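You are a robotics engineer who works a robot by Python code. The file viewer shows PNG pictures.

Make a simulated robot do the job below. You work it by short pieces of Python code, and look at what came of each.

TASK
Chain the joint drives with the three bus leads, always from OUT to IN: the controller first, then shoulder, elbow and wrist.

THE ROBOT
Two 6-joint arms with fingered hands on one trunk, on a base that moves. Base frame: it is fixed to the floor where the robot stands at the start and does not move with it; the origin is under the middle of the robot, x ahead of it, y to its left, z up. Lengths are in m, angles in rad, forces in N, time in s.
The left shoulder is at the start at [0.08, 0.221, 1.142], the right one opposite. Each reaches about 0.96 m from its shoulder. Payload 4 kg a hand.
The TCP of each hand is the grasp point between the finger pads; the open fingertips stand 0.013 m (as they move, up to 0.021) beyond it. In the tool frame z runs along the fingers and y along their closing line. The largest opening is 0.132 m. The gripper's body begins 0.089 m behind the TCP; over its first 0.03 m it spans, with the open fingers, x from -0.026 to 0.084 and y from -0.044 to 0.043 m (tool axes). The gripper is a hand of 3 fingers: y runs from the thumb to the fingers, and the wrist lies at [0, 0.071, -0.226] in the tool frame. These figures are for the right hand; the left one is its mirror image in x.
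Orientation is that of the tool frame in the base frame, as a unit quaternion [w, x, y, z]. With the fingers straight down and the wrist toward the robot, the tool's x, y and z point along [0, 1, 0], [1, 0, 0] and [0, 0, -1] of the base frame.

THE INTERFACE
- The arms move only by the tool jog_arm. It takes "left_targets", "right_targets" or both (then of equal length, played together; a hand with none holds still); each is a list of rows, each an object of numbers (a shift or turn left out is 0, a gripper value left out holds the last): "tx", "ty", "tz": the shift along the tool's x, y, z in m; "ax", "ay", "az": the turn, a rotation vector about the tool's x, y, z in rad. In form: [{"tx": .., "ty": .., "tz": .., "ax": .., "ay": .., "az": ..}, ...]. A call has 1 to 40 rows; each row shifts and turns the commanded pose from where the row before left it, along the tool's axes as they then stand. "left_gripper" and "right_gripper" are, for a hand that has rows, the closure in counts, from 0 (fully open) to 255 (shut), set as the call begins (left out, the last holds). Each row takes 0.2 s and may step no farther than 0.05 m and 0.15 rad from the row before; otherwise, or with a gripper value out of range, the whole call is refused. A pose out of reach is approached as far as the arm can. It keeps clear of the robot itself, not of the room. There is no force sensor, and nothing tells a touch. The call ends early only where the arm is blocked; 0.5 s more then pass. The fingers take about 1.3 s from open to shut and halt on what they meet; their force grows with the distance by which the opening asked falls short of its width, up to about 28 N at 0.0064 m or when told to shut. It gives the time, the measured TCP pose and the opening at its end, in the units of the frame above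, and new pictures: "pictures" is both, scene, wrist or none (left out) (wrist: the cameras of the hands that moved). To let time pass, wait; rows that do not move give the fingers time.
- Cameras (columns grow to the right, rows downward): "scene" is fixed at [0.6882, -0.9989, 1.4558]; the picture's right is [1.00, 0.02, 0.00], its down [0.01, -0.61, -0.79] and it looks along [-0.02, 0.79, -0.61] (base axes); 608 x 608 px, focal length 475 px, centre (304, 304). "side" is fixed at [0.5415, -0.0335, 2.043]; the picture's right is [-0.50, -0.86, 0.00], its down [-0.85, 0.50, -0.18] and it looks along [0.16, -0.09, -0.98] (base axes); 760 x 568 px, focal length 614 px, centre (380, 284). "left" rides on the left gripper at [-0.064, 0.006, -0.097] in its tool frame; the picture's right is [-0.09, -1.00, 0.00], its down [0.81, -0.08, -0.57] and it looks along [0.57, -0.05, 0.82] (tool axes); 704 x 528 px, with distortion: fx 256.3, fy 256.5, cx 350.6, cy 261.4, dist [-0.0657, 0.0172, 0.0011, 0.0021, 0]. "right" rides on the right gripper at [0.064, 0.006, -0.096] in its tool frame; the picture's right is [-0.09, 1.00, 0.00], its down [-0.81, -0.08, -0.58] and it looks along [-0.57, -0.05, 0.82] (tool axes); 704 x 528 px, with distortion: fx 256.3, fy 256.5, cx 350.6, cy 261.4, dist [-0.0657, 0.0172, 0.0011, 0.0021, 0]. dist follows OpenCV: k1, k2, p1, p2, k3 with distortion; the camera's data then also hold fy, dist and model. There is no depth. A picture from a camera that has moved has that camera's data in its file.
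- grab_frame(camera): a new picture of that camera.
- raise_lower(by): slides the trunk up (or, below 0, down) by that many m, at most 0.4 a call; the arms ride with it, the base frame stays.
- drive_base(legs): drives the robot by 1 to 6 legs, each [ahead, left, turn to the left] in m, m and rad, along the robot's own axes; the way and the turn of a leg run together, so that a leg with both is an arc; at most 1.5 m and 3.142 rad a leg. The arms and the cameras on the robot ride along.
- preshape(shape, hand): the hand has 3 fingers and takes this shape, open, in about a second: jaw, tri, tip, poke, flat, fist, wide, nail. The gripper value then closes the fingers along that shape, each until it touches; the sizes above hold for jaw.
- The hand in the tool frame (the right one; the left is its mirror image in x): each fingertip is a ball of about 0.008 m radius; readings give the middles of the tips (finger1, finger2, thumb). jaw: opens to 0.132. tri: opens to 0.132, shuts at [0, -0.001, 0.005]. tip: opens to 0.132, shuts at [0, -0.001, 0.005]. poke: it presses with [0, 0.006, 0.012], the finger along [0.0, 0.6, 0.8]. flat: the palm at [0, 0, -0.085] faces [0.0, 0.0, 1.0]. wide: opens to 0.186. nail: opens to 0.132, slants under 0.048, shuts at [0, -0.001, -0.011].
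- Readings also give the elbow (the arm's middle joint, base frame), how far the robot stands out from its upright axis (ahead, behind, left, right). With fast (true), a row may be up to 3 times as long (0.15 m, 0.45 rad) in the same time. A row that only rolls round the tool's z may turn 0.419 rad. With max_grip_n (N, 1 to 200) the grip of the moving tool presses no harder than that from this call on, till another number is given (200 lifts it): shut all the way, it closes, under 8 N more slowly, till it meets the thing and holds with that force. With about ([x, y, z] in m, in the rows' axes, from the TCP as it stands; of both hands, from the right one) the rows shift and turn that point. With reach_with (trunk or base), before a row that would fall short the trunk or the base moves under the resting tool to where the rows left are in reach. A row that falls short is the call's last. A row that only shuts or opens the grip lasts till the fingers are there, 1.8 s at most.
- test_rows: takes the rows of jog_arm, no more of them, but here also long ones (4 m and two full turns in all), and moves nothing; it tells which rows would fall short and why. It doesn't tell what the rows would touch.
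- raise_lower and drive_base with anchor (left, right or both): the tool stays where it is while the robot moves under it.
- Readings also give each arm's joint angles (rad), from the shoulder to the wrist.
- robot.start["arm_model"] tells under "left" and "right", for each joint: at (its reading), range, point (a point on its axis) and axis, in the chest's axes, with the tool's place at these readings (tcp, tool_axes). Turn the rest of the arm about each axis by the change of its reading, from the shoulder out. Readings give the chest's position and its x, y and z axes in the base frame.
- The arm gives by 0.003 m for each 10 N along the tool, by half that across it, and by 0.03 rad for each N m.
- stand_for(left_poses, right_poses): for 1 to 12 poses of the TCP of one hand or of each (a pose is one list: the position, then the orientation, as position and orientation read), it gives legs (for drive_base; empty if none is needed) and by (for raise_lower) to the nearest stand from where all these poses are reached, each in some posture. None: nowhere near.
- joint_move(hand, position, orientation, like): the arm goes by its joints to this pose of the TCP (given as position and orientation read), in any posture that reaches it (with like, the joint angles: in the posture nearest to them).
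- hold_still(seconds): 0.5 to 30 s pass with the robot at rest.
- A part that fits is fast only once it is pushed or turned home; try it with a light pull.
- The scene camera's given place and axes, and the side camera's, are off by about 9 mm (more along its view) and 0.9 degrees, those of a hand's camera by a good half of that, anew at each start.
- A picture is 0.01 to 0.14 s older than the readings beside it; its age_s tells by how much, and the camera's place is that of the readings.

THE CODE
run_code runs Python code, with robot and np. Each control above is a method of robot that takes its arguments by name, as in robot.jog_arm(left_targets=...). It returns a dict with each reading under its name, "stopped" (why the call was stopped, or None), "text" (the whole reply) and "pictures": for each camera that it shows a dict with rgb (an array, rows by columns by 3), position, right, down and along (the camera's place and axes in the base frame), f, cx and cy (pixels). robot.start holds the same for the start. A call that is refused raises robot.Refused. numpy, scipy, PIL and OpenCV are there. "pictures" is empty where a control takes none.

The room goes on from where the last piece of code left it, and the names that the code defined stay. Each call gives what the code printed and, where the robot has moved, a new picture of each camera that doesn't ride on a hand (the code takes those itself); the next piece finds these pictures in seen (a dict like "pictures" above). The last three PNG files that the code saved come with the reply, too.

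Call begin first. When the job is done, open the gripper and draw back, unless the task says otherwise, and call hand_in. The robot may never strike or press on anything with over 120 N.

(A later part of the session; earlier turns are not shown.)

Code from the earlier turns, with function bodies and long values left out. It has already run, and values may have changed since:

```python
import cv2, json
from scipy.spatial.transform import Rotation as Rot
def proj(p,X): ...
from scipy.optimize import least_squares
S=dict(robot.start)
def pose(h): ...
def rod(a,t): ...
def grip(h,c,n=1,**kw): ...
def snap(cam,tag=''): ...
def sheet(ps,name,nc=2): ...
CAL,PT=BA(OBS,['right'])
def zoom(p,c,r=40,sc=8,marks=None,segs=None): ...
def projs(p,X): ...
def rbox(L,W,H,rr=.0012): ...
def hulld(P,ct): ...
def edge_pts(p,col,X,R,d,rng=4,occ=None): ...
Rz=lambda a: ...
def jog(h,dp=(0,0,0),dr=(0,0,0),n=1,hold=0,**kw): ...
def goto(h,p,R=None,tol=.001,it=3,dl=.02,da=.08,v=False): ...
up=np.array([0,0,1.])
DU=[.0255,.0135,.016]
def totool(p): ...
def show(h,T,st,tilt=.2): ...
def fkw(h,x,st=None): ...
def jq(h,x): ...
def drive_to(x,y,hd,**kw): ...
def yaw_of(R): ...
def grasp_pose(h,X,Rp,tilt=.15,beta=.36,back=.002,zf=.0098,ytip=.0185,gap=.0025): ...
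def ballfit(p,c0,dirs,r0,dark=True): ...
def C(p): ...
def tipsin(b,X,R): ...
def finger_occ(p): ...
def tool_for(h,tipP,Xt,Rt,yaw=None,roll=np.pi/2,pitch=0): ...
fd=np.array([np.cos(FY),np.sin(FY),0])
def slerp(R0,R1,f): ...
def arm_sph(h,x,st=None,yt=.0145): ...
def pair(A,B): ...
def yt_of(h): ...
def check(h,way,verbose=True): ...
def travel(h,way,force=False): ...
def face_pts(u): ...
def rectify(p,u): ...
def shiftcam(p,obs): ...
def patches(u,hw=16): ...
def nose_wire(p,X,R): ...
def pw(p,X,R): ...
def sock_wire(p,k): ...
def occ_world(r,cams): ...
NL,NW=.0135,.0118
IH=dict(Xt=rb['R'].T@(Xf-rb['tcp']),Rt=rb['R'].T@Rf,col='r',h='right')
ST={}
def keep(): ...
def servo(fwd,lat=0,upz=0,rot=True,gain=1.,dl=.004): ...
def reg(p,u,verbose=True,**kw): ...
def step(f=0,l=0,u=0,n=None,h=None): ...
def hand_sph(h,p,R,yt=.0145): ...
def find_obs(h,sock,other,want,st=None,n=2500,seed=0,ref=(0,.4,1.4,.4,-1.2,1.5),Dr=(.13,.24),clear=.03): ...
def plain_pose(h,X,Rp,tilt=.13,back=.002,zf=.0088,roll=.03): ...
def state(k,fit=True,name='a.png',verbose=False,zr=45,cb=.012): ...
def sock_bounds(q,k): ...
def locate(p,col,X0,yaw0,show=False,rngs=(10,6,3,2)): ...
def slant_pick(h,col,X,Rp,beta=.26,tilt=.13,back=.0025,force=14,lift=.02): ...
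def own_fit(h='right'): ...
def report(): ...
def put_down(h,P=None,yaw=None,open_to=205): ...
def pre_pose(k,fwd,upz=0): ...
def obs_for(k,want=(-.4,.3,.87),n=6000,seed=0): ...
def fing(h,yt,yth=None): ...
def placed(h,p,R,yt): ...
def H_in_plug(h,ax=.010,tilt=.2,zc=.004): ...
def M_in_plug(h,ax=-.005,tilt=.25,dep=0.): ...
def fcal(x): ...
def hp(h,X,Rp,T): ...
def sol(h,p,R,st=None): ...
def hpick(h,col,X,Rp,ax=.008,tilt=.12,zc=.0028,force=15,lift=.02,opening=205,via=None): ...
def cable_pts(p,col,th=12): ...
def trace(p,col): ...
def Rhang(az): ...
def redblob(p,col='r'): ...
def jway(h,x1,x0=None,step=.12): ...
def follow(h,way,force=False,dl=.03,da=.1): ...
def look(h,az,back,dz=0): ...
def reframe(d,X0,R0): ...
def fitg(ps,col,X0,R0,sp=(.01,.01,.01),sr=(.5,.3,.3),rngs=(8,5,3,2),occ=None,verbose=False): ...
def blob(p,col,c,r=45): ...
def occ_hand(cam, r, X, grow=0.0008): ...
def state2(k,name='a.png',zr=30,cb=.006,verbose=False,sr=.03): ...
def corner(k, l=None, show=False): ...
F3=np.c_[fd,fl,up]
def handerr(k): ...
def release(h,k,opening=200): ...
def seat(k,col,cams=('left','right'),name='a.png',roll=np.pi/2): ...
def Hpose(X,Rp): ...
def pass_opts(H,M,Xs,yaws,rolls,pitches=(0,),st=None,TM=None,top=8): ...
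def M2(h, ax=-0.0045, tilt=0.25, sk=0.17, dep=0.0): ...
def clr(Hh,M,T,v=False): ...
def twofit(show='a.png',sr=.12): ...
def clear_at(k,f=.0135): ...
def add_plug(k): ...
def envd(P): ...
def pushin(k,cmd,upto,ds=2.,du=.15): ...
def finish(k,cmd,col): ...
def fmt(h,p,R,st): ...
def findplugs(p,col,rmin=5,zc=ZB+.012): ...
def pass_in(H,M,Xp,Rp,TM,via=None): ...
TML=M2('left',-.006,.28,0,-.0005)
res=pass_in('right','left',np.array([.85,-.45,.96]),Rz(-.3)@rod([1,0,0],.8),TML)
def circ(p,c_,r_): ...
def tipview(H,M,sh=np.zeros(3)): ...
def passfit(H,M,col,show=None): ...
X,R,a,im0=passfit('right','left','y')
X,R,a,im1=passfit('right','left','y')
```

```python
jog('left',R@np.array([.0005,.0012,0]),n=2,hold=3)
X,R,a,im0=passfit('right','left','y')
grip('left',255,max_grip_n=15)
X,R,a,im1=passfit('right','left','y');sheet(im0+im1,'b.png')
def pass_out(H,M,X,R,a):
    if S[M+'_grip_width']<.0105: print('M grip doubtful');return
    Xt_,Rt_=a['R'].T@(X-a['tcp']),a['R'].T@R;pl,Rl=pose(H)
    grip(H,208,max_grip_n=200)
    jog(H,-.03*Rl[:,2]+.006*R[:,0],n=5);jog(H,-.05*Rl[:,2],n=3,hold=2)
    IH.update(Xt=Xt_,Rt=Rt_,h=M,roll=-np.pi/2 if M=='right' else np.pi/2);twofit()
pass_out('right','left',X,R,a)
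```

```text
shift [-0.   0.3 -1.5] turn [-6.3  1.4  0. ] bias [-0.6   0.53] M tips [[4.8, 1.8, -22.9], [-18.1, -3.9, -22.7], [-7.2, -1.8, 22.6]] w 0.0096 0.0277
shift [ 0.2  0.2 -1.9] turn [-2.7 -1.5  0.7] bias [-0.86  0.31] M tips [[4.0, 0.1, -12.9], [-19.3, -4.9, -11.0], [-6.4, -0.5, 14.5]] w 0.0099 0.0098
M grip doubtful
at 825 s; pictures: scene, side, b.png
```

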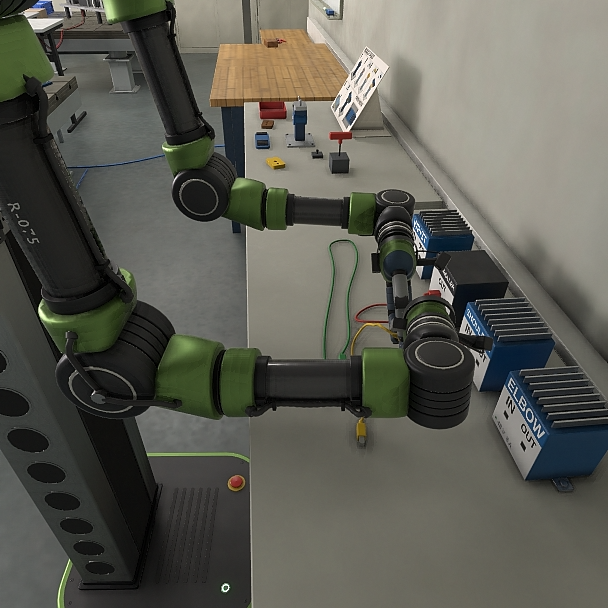

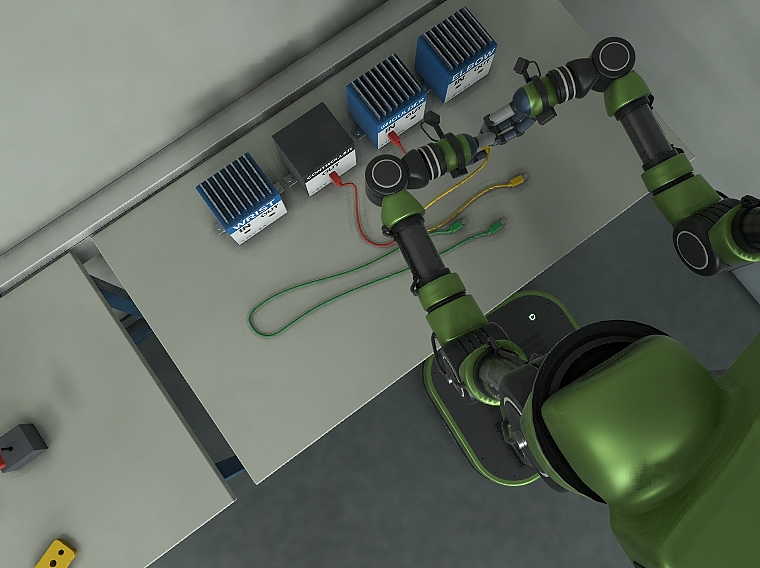

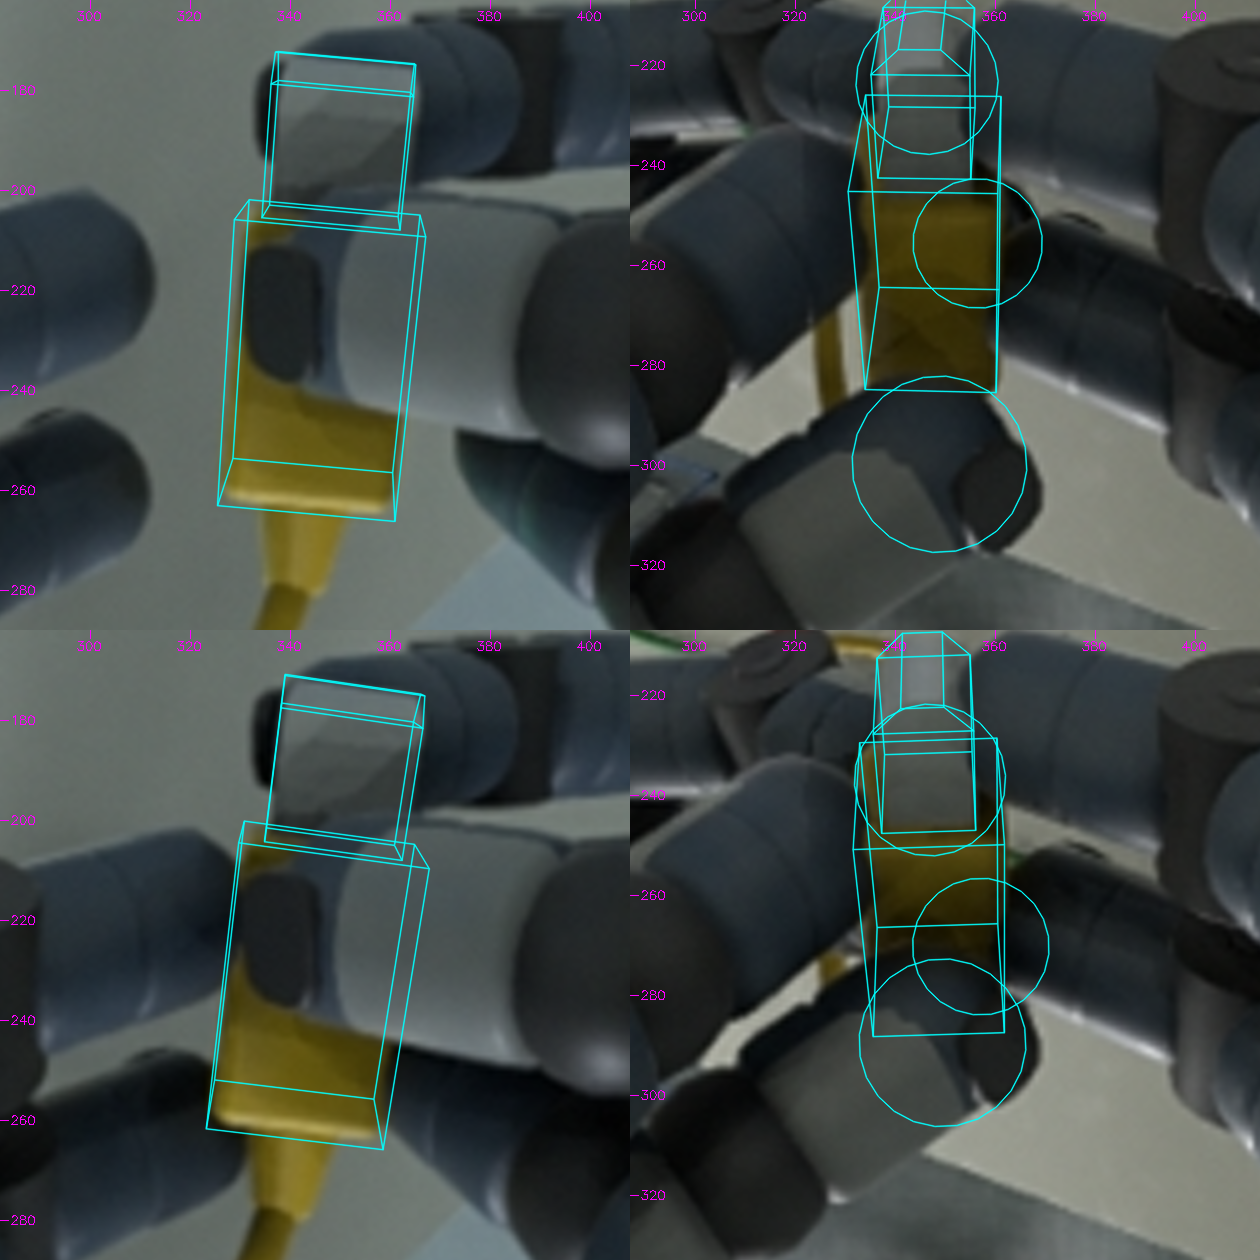

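```python
def pass_out(H,M,X,R,a):
    if S[M+'_grip_width']<.0085: print('M grip doubtful');return
    Xt_,Rt_=a['R'].T@(X-a['tcp']),a['R'].T@R;pl,Rl=pose(H)
    grip(H,208,max_grip_n=200)
    jog(H,-.03*Rl[:,2]+.006*R[:,0],n=5);jog(H,-.05*Rl[:,2],n=3,hold=2)
    IH.update(Xt=Xt_,Rt=Rt_,h=M,roll=-np.pi/2 if M=='right' else np.pi/2);twofit()
pass_out('right','left',X,R,a)
clear_at('sOUT')
ob=obs_for('sOUT',want=(-.45,-.78,.42),n=12000)
for b in ob[:6]: print(round(b[1],3),b[2].round(2),b[3].round(3),b[5].round(2))
```

```text
shift [-0.7 -3.2  0. ] turn [-4.2 -5.1  0.7] n [57, 55] tips [[3.6, 4.2, -13.0], [-19.6, -0.7, -9.4], [-4.6, 2.8, 14.5]] w 0.011
sOUT [-0.34  0.36  1.16  0.5  -1.03  1.87] clear [0.2 4.9 8.2 9.7] [0.009 0.011 0.009 0.011] cam [0.017 0.002 0.116] 0.962
big parts [ 24.4  19.1  12.3  56.9 105.6  26.5 251.  259.1 212.   95.2 405.9]
28 [(0.217, [-0.42, -0.74, 0.53], [0.13, 0.07, 1.33, 1.06, -1.38, 0.5]), (0.225, [-0.48, -0.75, 0.46], [0.2, 0.16, 1.1, 1.16, -1.54, 0.08])]
0.217 [-0.42 -0.74  0.53] [ 0.951 -0.538  0.848] [ 0.13  0.07  1.33  1.06 -1.38  0.5 ]
0.225 [-0.48 -0.75  0.46] [ 0.949 -0.53   0.844] [ 0.2   0.16  1.1   1.16 -1.54  0.08]
0.192 [-0.56 -0.66  0.49] [ 0.972 -0.485  0.85 ] [ 0.1   0.17  0.95  1.36 -1.33 -0.27]
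0.218 [-0.43 -0.79  0.43] [ 0.949 -0.501  0.848] [ 0.21  0.39  0.6   1.35 -1.7  -0.12]
0.232 [-0.38 -0.77  0.51] [ 0.93  -0.542  0.853] [ 0.16  0.07  1.38  1.12 -1.43  0.85]
0.219 [-0.48 -0.75  0.45] [ 0.962 -0.511  0.85 ] [ 0.21  0.4   0.66  1.1  -1.65 -0.47]
at 828 s; pictures: scene, side, a.png
```

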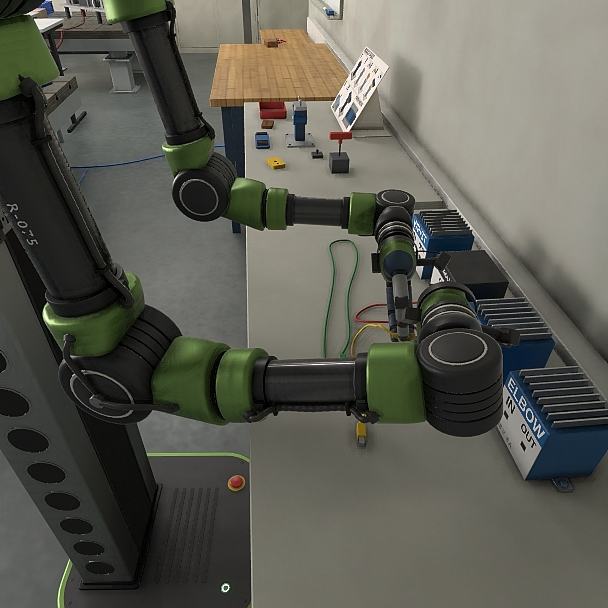

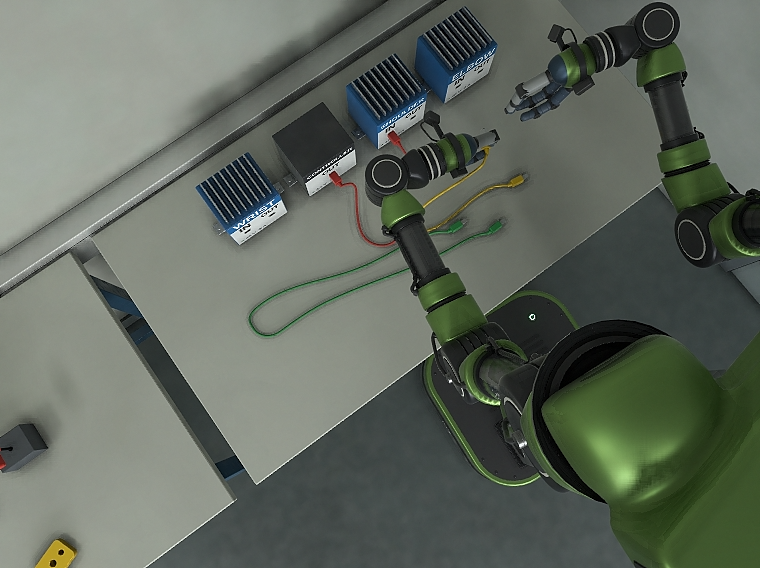

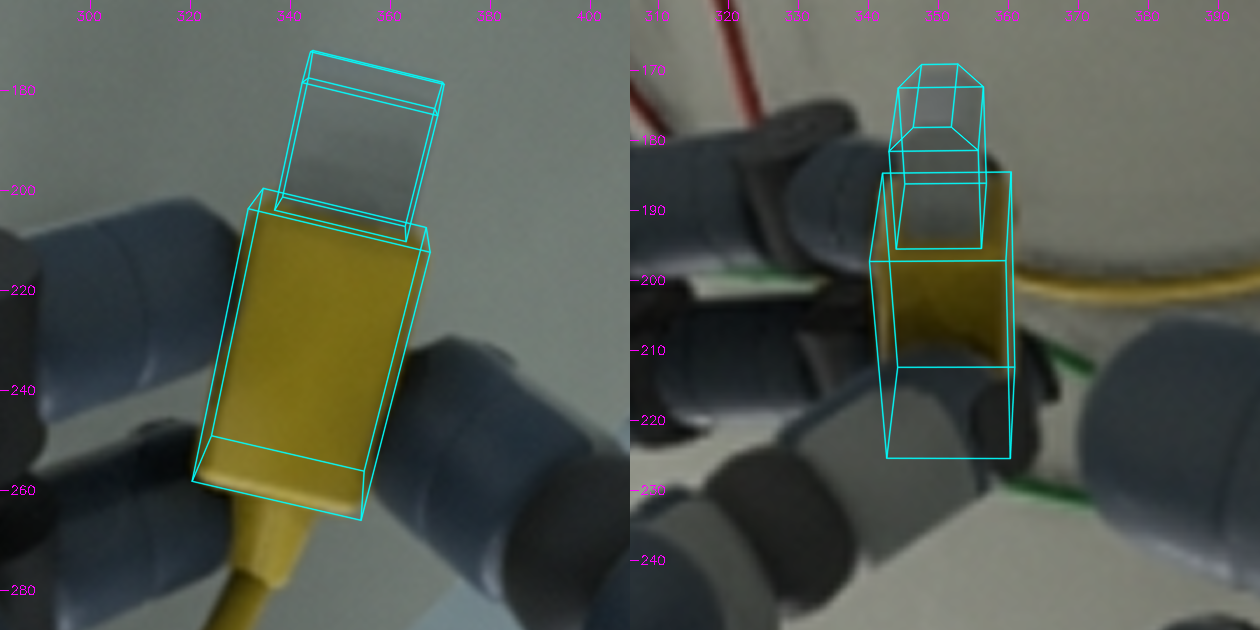

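```python
def state2(k,name='a.png',zr=30,cb=.006,verbose=False,sr=.03,sp=.0012):
    h=IH['h'];o='left' if h=='right' else 'right';u=k[0];col=IH['col']
    r0=C(snap(h));r=reg(r0,u,verbose=verbose);l=reg(C(snap(o)),u,verbose=verbose)
    X0=r['tcp']+r['R']@IH['Xt'];R0=r['R']@IH['Rt'];x=np.zeros(10);B0=rbox(*DU)
    def un(x): return X0+x[:3]+x[6:9],R0@cv2.Rodrigues(x[3:6])[0],dict(r,position=r['position']+x[6:9])
    oc=[occ_world(r,[r])[0],occ_hand(l,r,X0,.0003)]
    for rng in(5,3,2,2):
        X,R,rr=un(x);E=[edge_pts(c_,col,X,R,DU,rng,o_) for c_,o_ in zip((rr,l),oc)]
        def f(x):
            X,R,rr=un(x);B=B0@R.T+X
            return np.concatenate([(hulld(projs(c_,B),e)-b_)*w_ for c_,e,w_,b_ in zip((rr,l),E,(.5,1.),(x[9],0)) if len(e)]+[x[:3]/sp*.5,x[3:6]/[.01,.03,sr]*.5,x[6:9]/.0006*.5,[x[9]/1.*.5]])
        x=least_squares(f,x,loss='cauchy',f_scale=max(.5,rng/4),x_scale=[.001]*3+[.05]*3+[.001]*3+[1]).x
    X,R,rr=un(x);rr['tcp']=r['tcp']+x[6:9];r=rr
    tip=X+R[:,0]*(DU[0]/2+NL);Rd=F3@rod([1,0,0],IH['roll'])
    er=F3.T@Rot.from_matrix(R@Rd.T).as_rotvec();fr=X+R[:,0]*DU[0]/2
    print('tip',((tip-PT[k])@F3*1000).round(2),'deg',np.degrees(er).round(1),'slip',(x[:3]@F3*1000).round(1),'cam',(x[6:9]@F3*1000).round(1),'bias %.2f'%x[9],'w',S[h+'_grip_width'],'n',[len(e) for e in E])
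    ST.update(r=r,l=l,X=X,R=R,tip=tip,Rd=Rd,k=k,fr=(fr-PT[k])@F3*1000)
    if name:
        c1=proj(l,PT[k]-cb*fd);c2=proj(r,PT[k]-2*cb*fd);sc_=315//zr
        sheet([zoom(l,c1,zr,sc_),zoom(r,c2,45,7)[:2*zr*sc_,:2*zr*sc_],zoom(l,c1,zr,sc_,segs=pw(l,X,R)+sock_wire(l,k),marks=list(E[1][::3])),zoom(r,c2,45,7,segs=pw(r,X,R)+sock_wire(r,k))[:2*zr*sc_,:2*zr*sc_]],name)
    return (tip-PT[k])@F3*1000
grip('right',250)
pp,Rpp=pre_pose('sOUT',-.04)
ok=travel('left',[((.87,-.41,.96),slerp(pose('left')[1],Rpp,.6)),(pp+[-.02,0,.06],Rpp),(pp,Rpp)])
o=ob[1];po,Ro=o[3],o[4]
if ok and travel('right',[(po+[-.03,-.02,.09],Ro),(po,Ro)]):
    goto('left',*pre_pose('sOUT',-.016),dl=.008)
    ST.pop('cx',None);state2('sOUT',zr=45,cb=.014,verbose=True,sp=.003)
```

```text
left path: env 0.026 other 0.041 joint 0.48 j6 1.06 [-0.38  0.22  1.36  0.46 -1.06  1.95]
right path: env 0.022 other 0.056 joint 0.26 j6 1.54 [ 0.2   0.16  1.09  1.16 -1.54  0.08]
reg left 106 med px 0.14 [-0.7 -0.2  0.2 -1.5 -3.6 -3.6]
reg right 42 med px 0.05 [ 1.3  0.3  0.9 -4.7  1.9 -1.8]
tip [-15.29   1.24  -0.43] deg [-0.4  4.5 -1. ] slip [0.6 0.2 1.6] cam [ 0.3  0.1 -0.1] bias -0.36 w 0.0109 n [54, 20]
at 842 s; pictures: scene, side, a.png
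```

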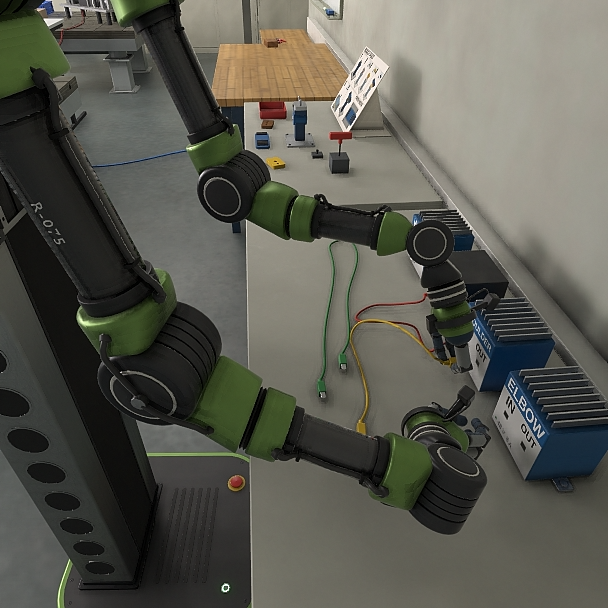

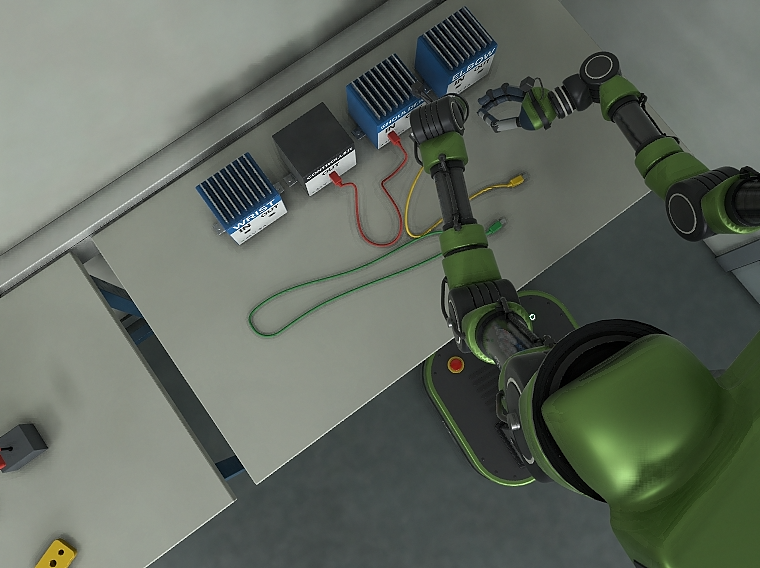

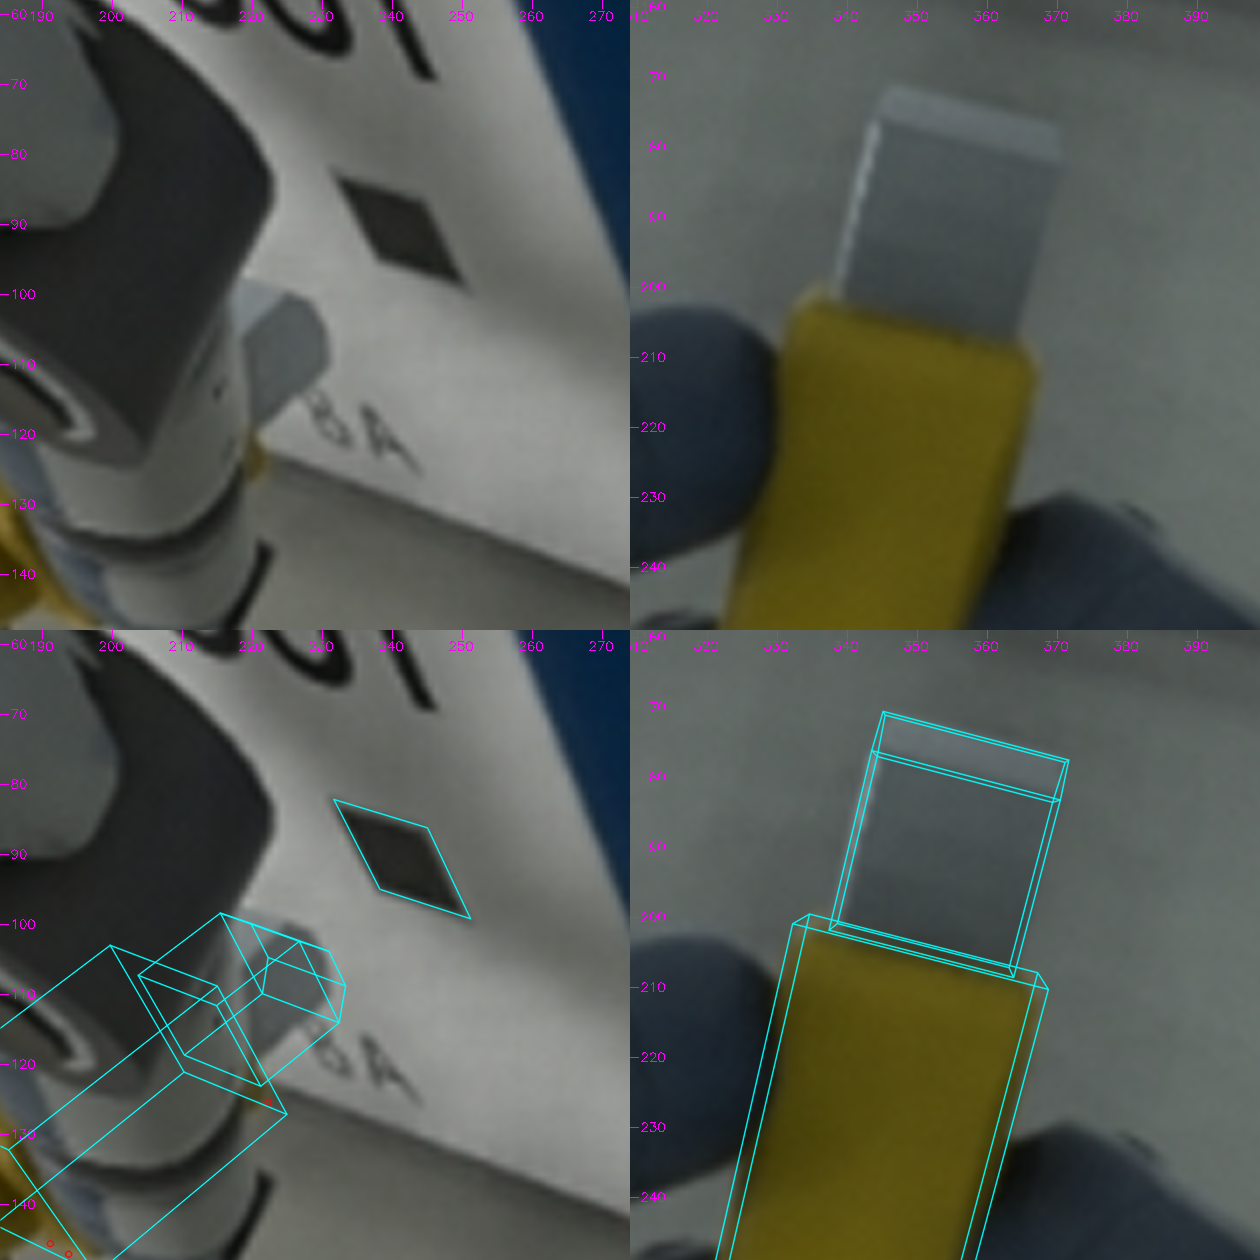

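```python
ob=obs_for('sOUT',want=(-.26,-.86,.42),n=20000)
for b in ob[:10]: print(round(b[1],3),b[2].round(2),b[3].round(3),b[5].round(2))
```

```text
30 [(0.194, [-0.27, -0.81, 0.53], [0.16, 0.52, 0.54, 1.2, -1.8, 0.25]), (0.216, [-0.27, -0.84, 0.47], [0.16, 0.21, 1.15, 1.24, -1.52, 0.97])]
0.194 [-0.27 -0.81  0.53] [ 0.948 -0.496  0.848] [ 0.16  0.52  0.54  1.2  -1.8   0.25]
0.216 [-0.27 -0.84  0.47] [ 0.938 -0.524  0.848] [ 0.16  0.21  1.15  1.24 -1.52  0.97]
0.219 [-0.22 -0.81  0.54] [ 0.961 -0.538  0.854] [ 0.16  0.24  1.16  1.09 -1.57  0.77]
0.22 [-0.24 -0.89  0.39] [ 0.941 -0.51   0.853] [ 0.22  0.4   0.67  1.5  -1.71  0.65]
0.212 [-0.18 -0.79  0.59] [ 0.965 -0.531  0.859] [ 0.12  0.25  1.19  1.06 -1.55  0.85]
0.211 [-0.28 -0.82  0.5 ] [ 0.955 -0.495  0.861] [ 0.19  0.58  0.32  1.32 -1.79  0.01]
0.234 [-0.25 -0.85  0.47] [ 0.957 -0.541  0.851] [ 0.19  0.17  1.19  1.26 -1.43  0.83]
0.234 [-0.28 -0.83  0.48] [ 0.926 -0.53   0.865] [ 0.22  0.25  1.08  1.32 -1.7   0.89]
0.239 [-0.28 -0.87  0.41] [ 0.923 -0.526  0.866] [ 0.25  0.3   0.9   1.47 -1.73  0.88]
0.231 [-0.27 -0.81  0.52] [ 0.921 -0.527  0.873] [ 0.15  0.15  1.34  1.2  -1.49  1.32]
at 842 s; pictures: none, as the robot has not moved
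```

```python
l_old=ST['l'];r_old=ST['r']
o=ob[1];print(travel('right',[(o[3],o[4])]))
state2('sOUT',zr=45,cb=.014,verbose=True,sp=.003)
```

```text
right path: env 0.024 other 0.052 joint 0.46 j6 1.52 [ 0.16  0.21  1.15  1.24 -1.52  0.97]
True
reg left 103 med px 0.12 [-0.6 -0.   0.2 -1.6 -3.9 -3.3]
reg right 80 med px 0.07 [ 0.7  0.1  0.  -4.   3.1 -4.2]
tip [-14.81   1.52   2.36] deg [-0.5  0.6 -0.5] slip [0.8 0.1 2.3] cam [0.2 0.1 0.1] bias -0.52 w 0.0109 n [53, 48]
at 845 s; pictures: scene, side, a.png
```

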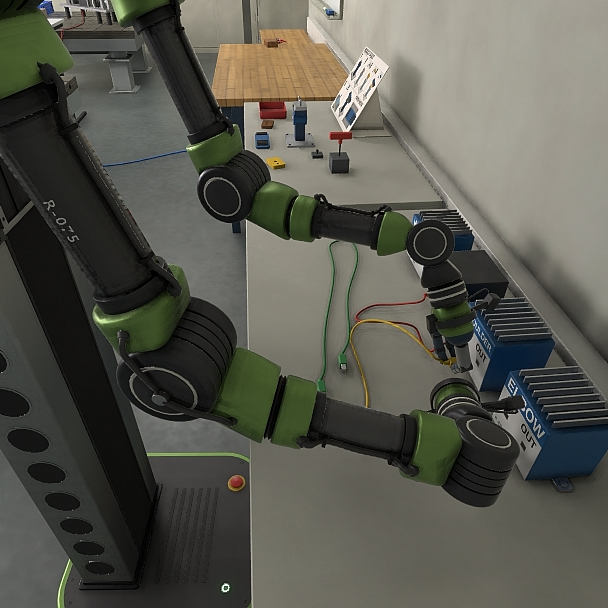

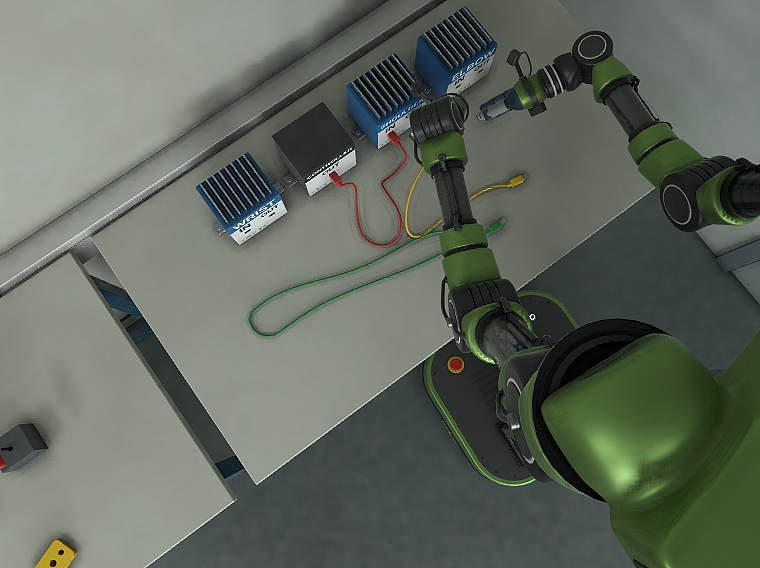

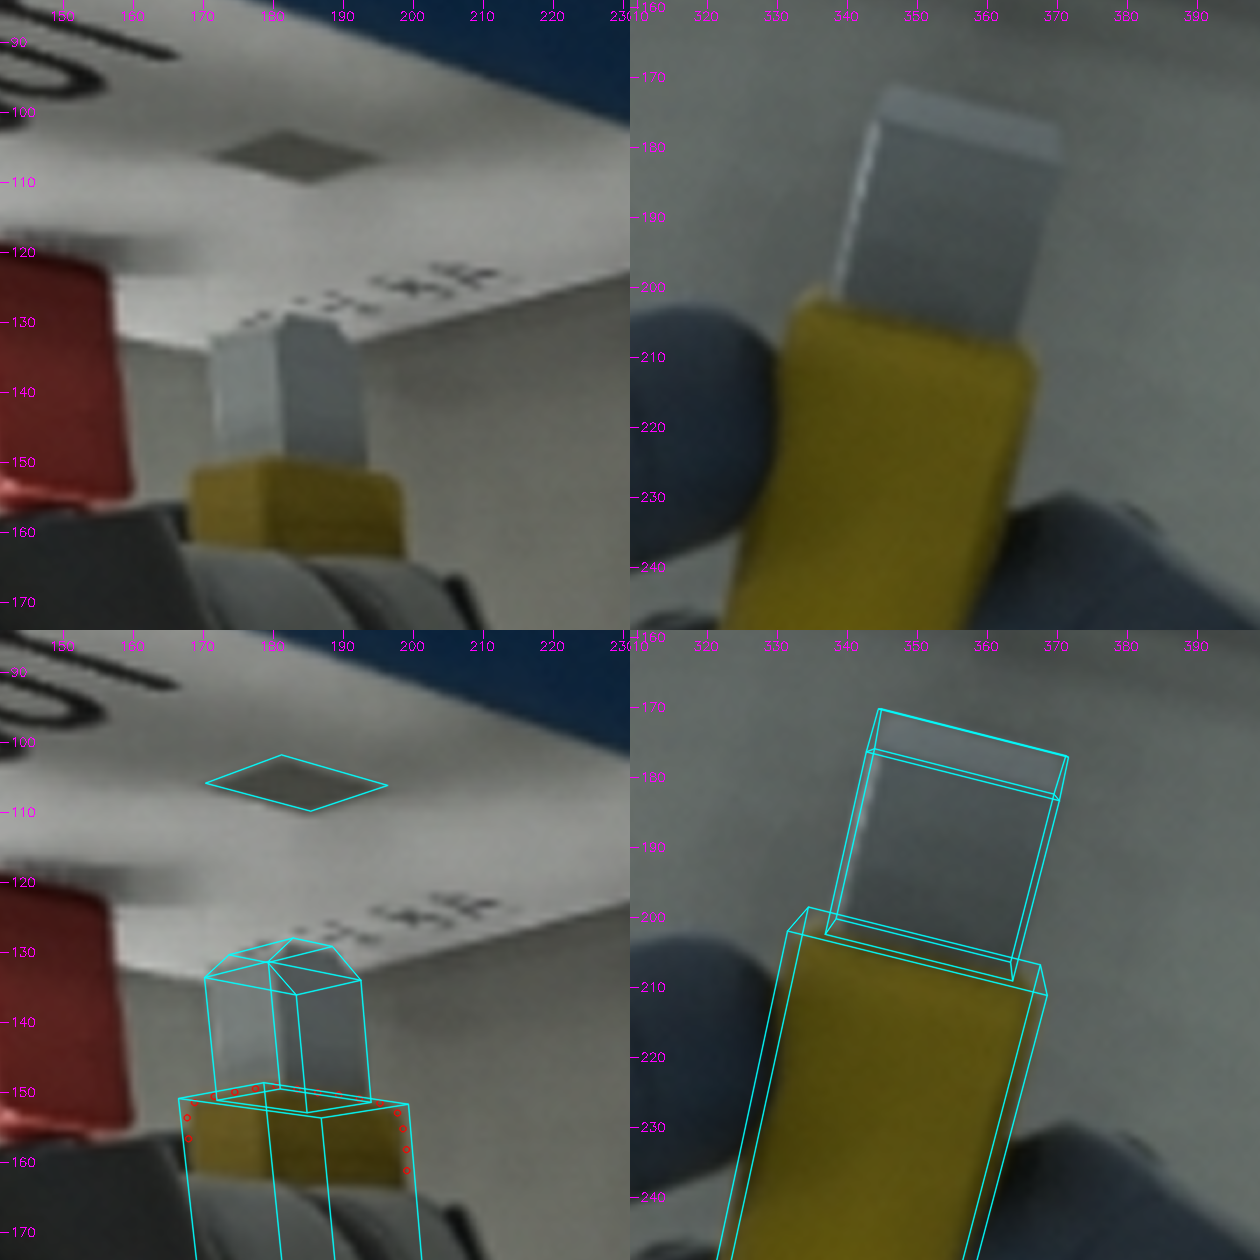

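```python
def approach(k):
    keep();servo(-.008);t=state2(k,None);keep()
    step(-4.-t[0],-.8*t[1],-.8*t[2]);t=state2(k,None)
    step(-1.5-t[0],-.5*t[1],-.6*t[2]);t=state2(k,zr=21);return t
t=approach('sOUT')
```

```text
tip [-8.81  0.38 -1.58] deg [ 0.5 -0.2 -0.2] slip [0.  0.  0.1] cam [ 0.1 -0.   0. ] bias -0.53 w 0.0109 n [53, 41]
tip [-4.81  0.38 -0.1 ] deg [ 0.5 -0.3 -0.2] slip [-0.1  0.  -0.3] cam [ 0.1 -0.1 -0.1] bias -0.39 w 0.0109 n [52, 38]
tip [-1.29 -0.04 -0.18] deg [ 0.5  0.4 -0.4] slip [-0.1  0.  -0.4] cam [-0.  -0.1 -0.1] bias -0.39 w 0.0109 n [54, 36]
at 849 s; pictures: scene, side, a.png
```

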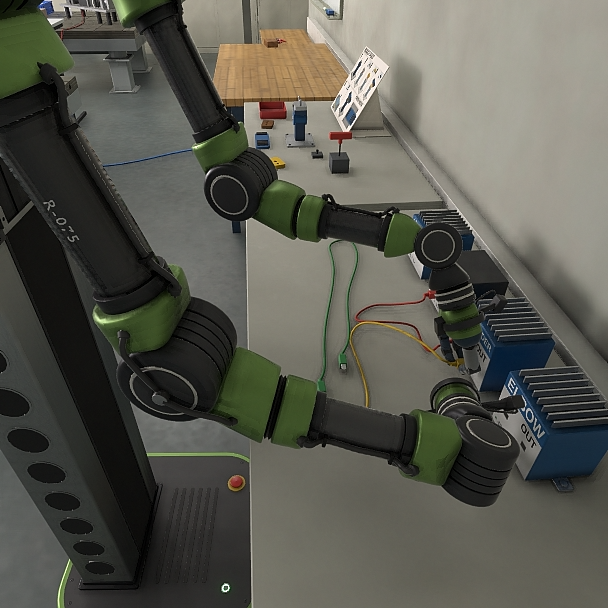

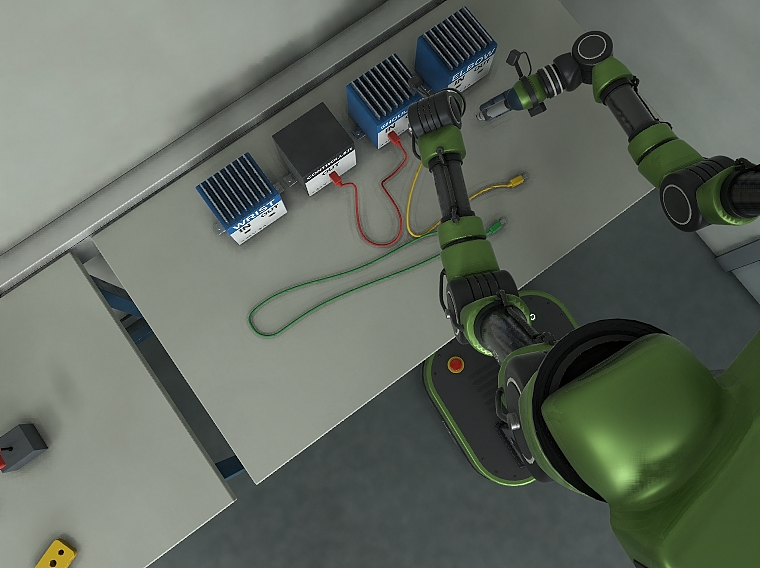

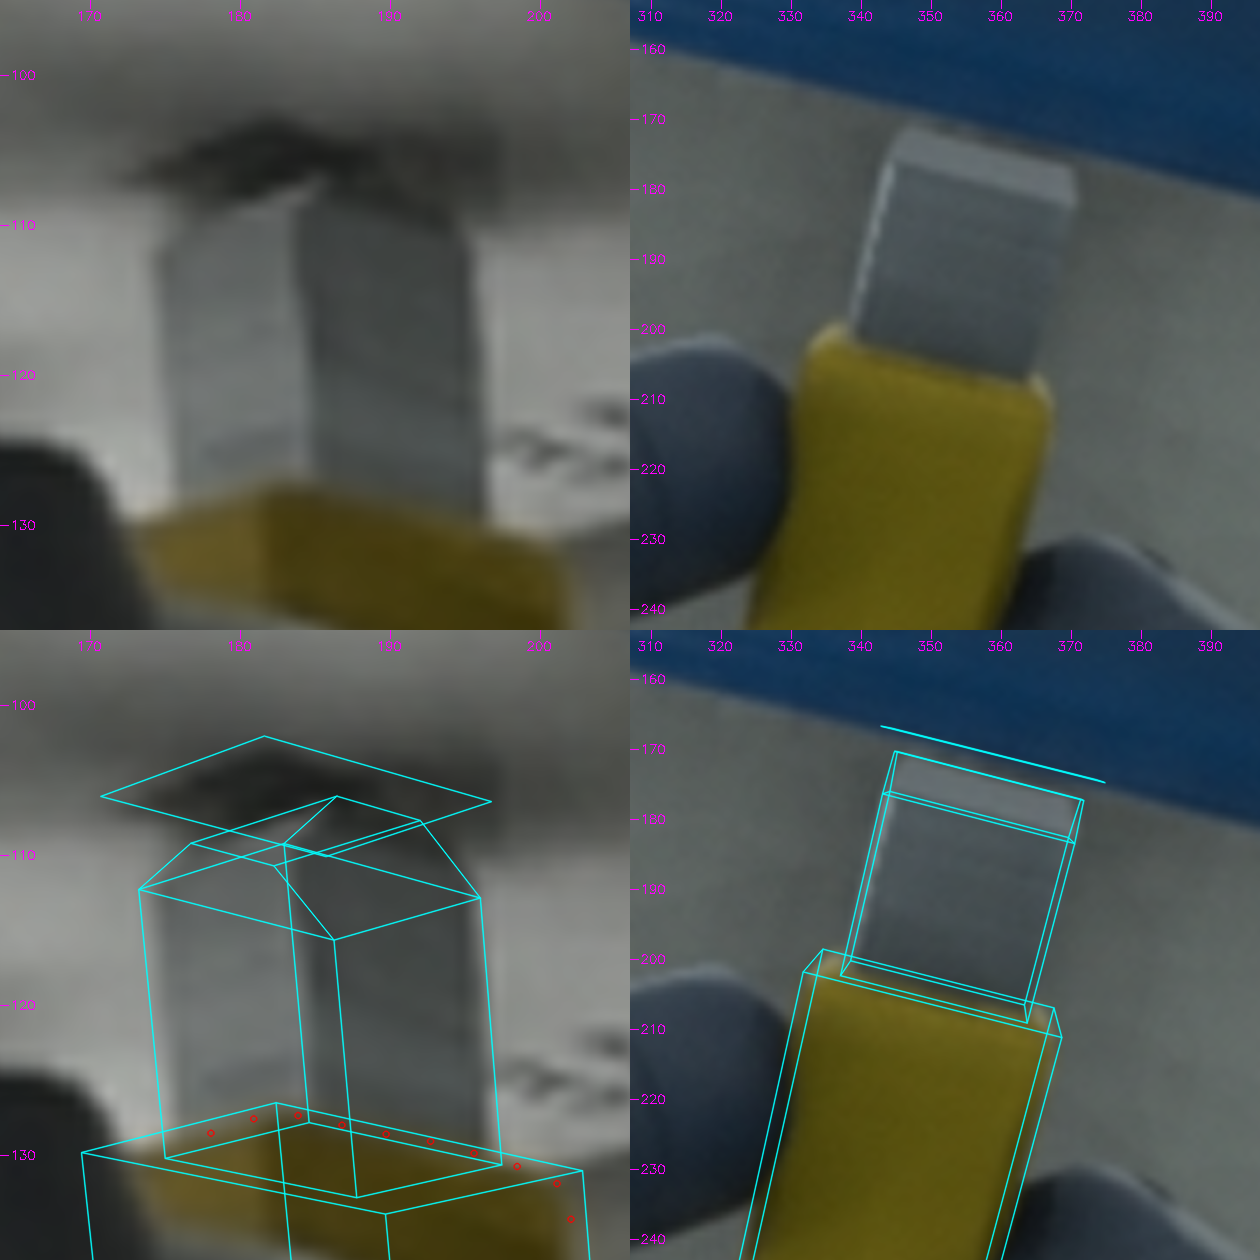

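```python
def enter(k,t,n=4):
    ims=[];cmd=t[0];ST.pop('cx',None)
    for i in range(n):
        step(1.5,-.3*t[1] if i==0 else 0,(-.5*t[2]) if i==0 else 0);cmd+=1.5;state2(k,None);ims.append(corner(k,ST['l']));ST['cx']=ST['cx']+[1,0]
    sheet(ims,'a.png',4);print('cmd',cmd);return cmd
cmd=enter('sOUT',t)
```

```text
tip [0.62 0.11 0.09] deg [ 0.6  0.3 -0.6] slip [0.1 0.  0.5] cam [ 0.4 -0.1  0. ] bias -0.55 w 0.0109 n [53, 34]
depth 0.29 up 0.39 n 13 tcp [-34.2  -1.3   4.4] 0.0109
tip [ 2.08 -0.22  0.29] deg [ 0.6  0.7 -0.2] slip [ 0.   0.1 -0.1] cam [ 0.5 -0.2 -0.1] bias -0.44 w 0.011 n [52, 35]
depth 1.95 up 0.50 n 14 tcp [-32.4  -2.    5.5] 0.011
tip [ 2.62 -0.16  0.05] deg [ 0.6  1.3 -0.4] slip [0.  0.1 0.3] cam [ 0.3 -0.1 -0. ] bias -0.50 w 0.011 n [54, 32]
depth 2.41 up 0.45 n 14 tcp [-32.3  -1.    4.9] 0.011
tip [ 4.08  0.3  -0.13] deg [ 0.6  1.5 -1.4] slip [-0.1  0.3  0. ] cam [-0.  -0.  -0.1] bias -0.41 w 0.0102 n [55, 30]
depth 3.52 up 0.83 n 13 tcp [-29.7  -2.4   4. ] 0.0102
cmd 4.712162117302649
at 853 s; pictures: scene, side, a.png
```

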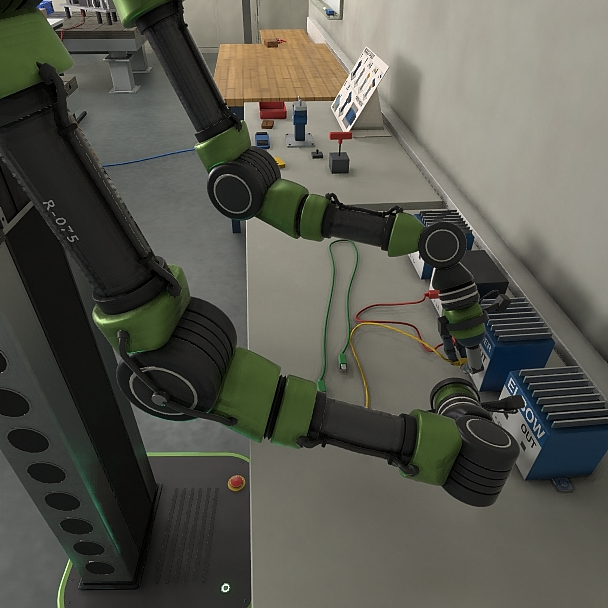

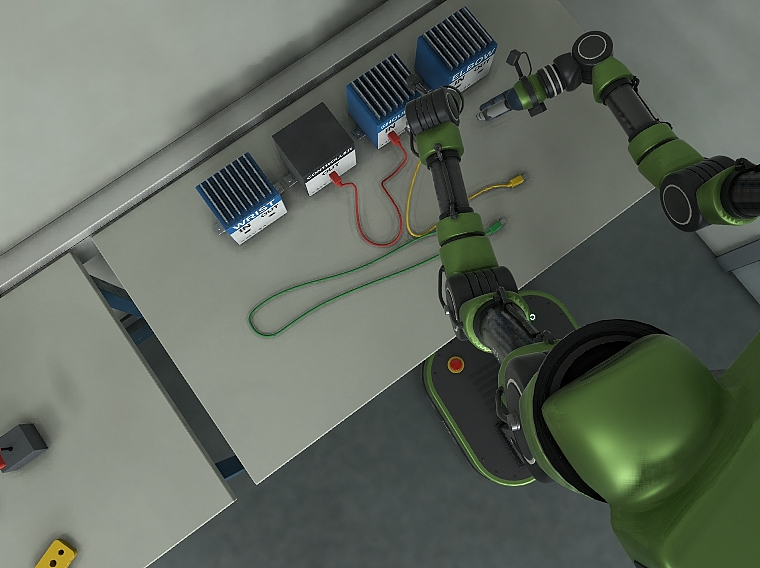

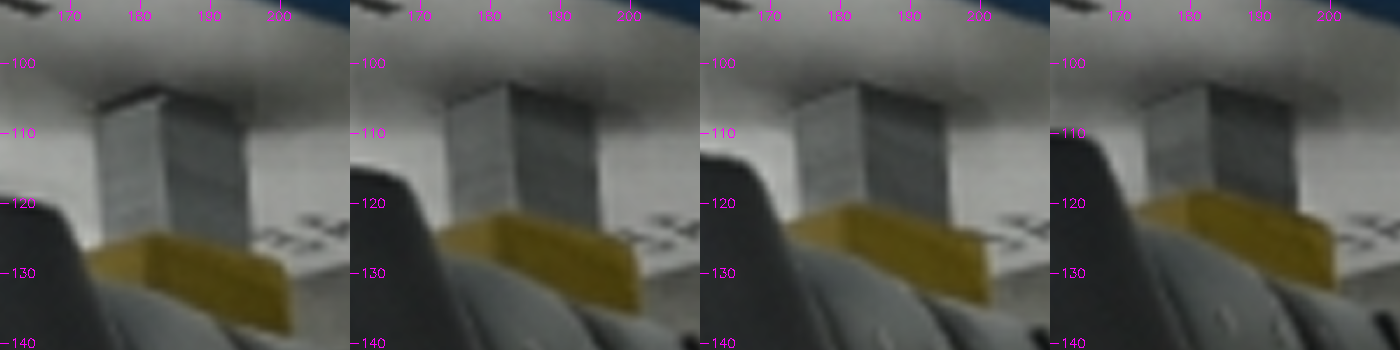

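```python
def pushin(k,cmd,upto,ds=2.,du=.1):
    ims=[];h=IH['h'];o='left' if h=='right' else 'right'
    while cmd<upto:
        step(ds,0,du);cmd+=ds;he=handerr(k);l=reg(C(snap(o)),k[0],verbose=False)
        print('cmd %.1f'%cmd,he[0],he[1],end=' ')
        try: ST['cx']=ST['cx']+[ds*.6,0];ims.append(corner(k,l))
        except Exception as e: print('no corner');ims.append(zoom(l,proj(l,PT[k]-.006*fd),25,7))
        if S[h+'_grip_width']<.008: print('GRIP');break
    sheet(ims,'a.png',4);return cmd
cmd=pushin('sOUT',cmd,18)
```

```text
cmd 6.7 [7.4 0.3 1.4] [0.2 0.2 0.1] depth 5.46 up 0.86 n 13 tcp [-27.   -1.6   5.4] 0.0102
cmd 8.7 [ 8.1 -0.1  0.4] [0.2 0.2 0.1] depth 6.72 up 0.57 n 13 tcp [-26.3  -2.    4.4] 0.0102
cmd 10.7 [ 9.7  1.3 -0.1] [0.2 0.3 0.1] depth 7.64 up 0.88 n 14 tcp [-24.6  -0.6   4. ] 0.0102
cmd 12.7 [10.9  0.2 -0.3] [0.2 0.5 0.1] depth 8.37 up 0.97 n 13 tcp [-23.4  -1.7   3.8] 0.0102
cmd 14.7 [12.4  1.2  0.3] [0.2 0.5 0.1] depth 11.22 up 0.52 n 13 tcp [-21.9  -0.7   4.4] 0.0102
cmd 16.7 [14.3  0.6  0.9] [ 0.2  0.5 -0. ] depth 12.64 up 0.53 n 13 tcp [-20.1  -1.2   5. ] 0.0102
cmd 18.7 [14.6  0.6  0.4] [0.3 0.7 0.2] depth 12.77 up 0.30 n 13 tcp [-19.7  -1.4   4.7] 0.0102
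at 864 s; pictures: scene, side, a.png
```

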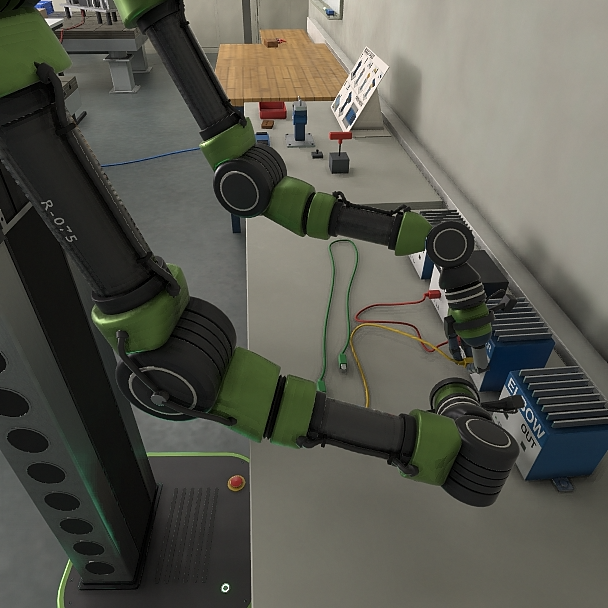

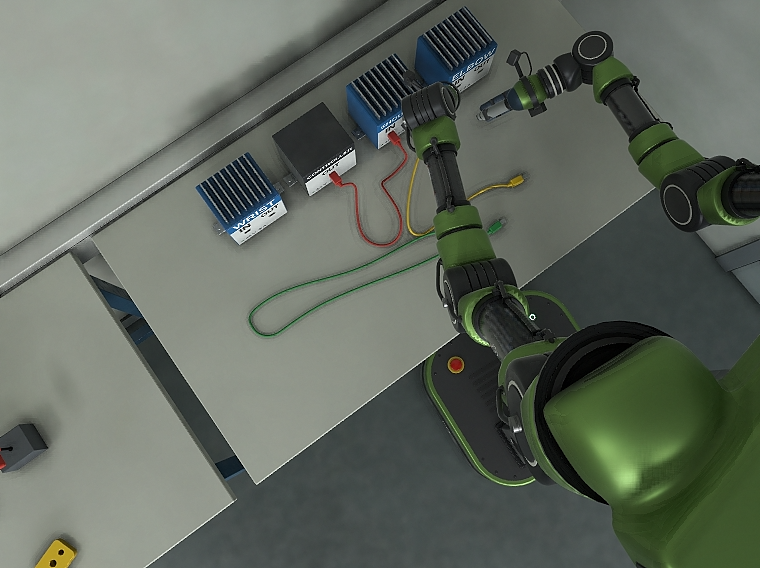

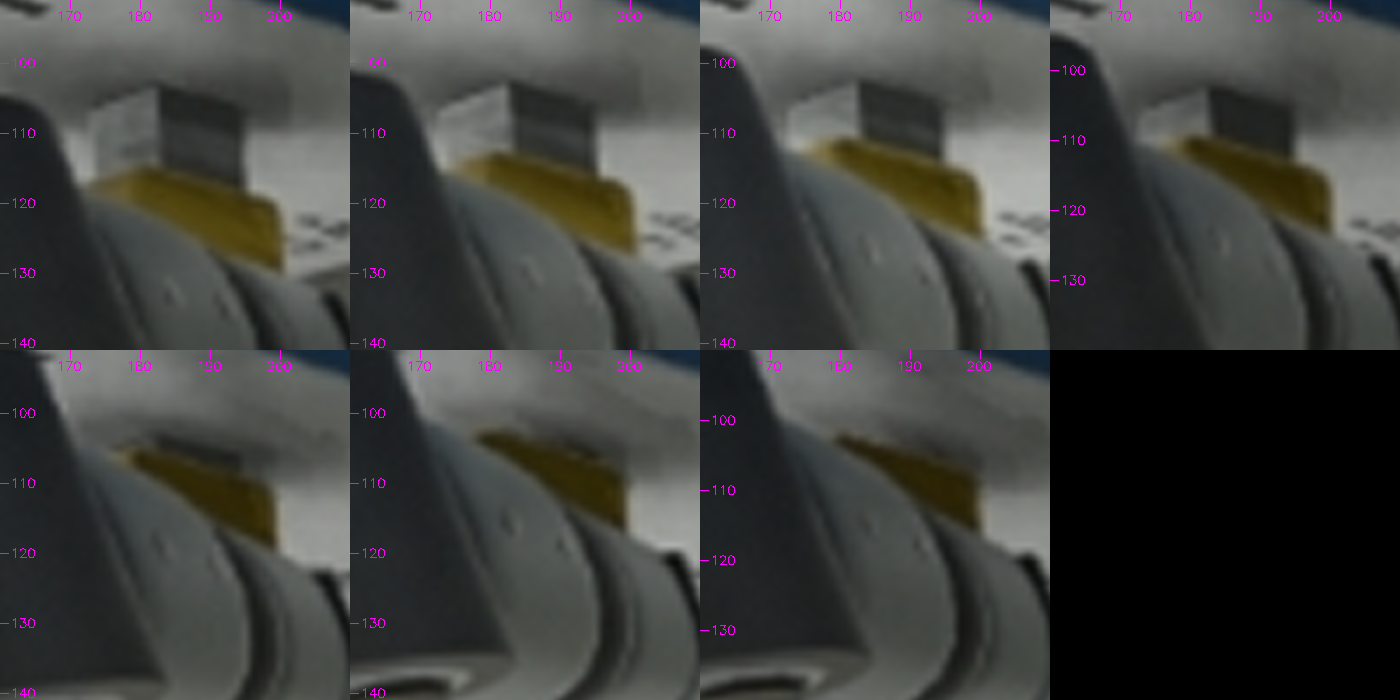

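```python
release.__defaults__=(204,)
finish('sOUT',cmd,'y')
```

```text
[14.3  0.4  0.7]
pull [12.7  1.2  1.2] depth 12.81 up 0.71 n 14 tcp [-21.7  -0.7   5.1] 0.0096
sOUT shoulder gap/left/up [-0.71  0.4   0.39] [-0.6  1.2 -0.8]
at 871 s; pictures: scene, side, a.png, b.png
```

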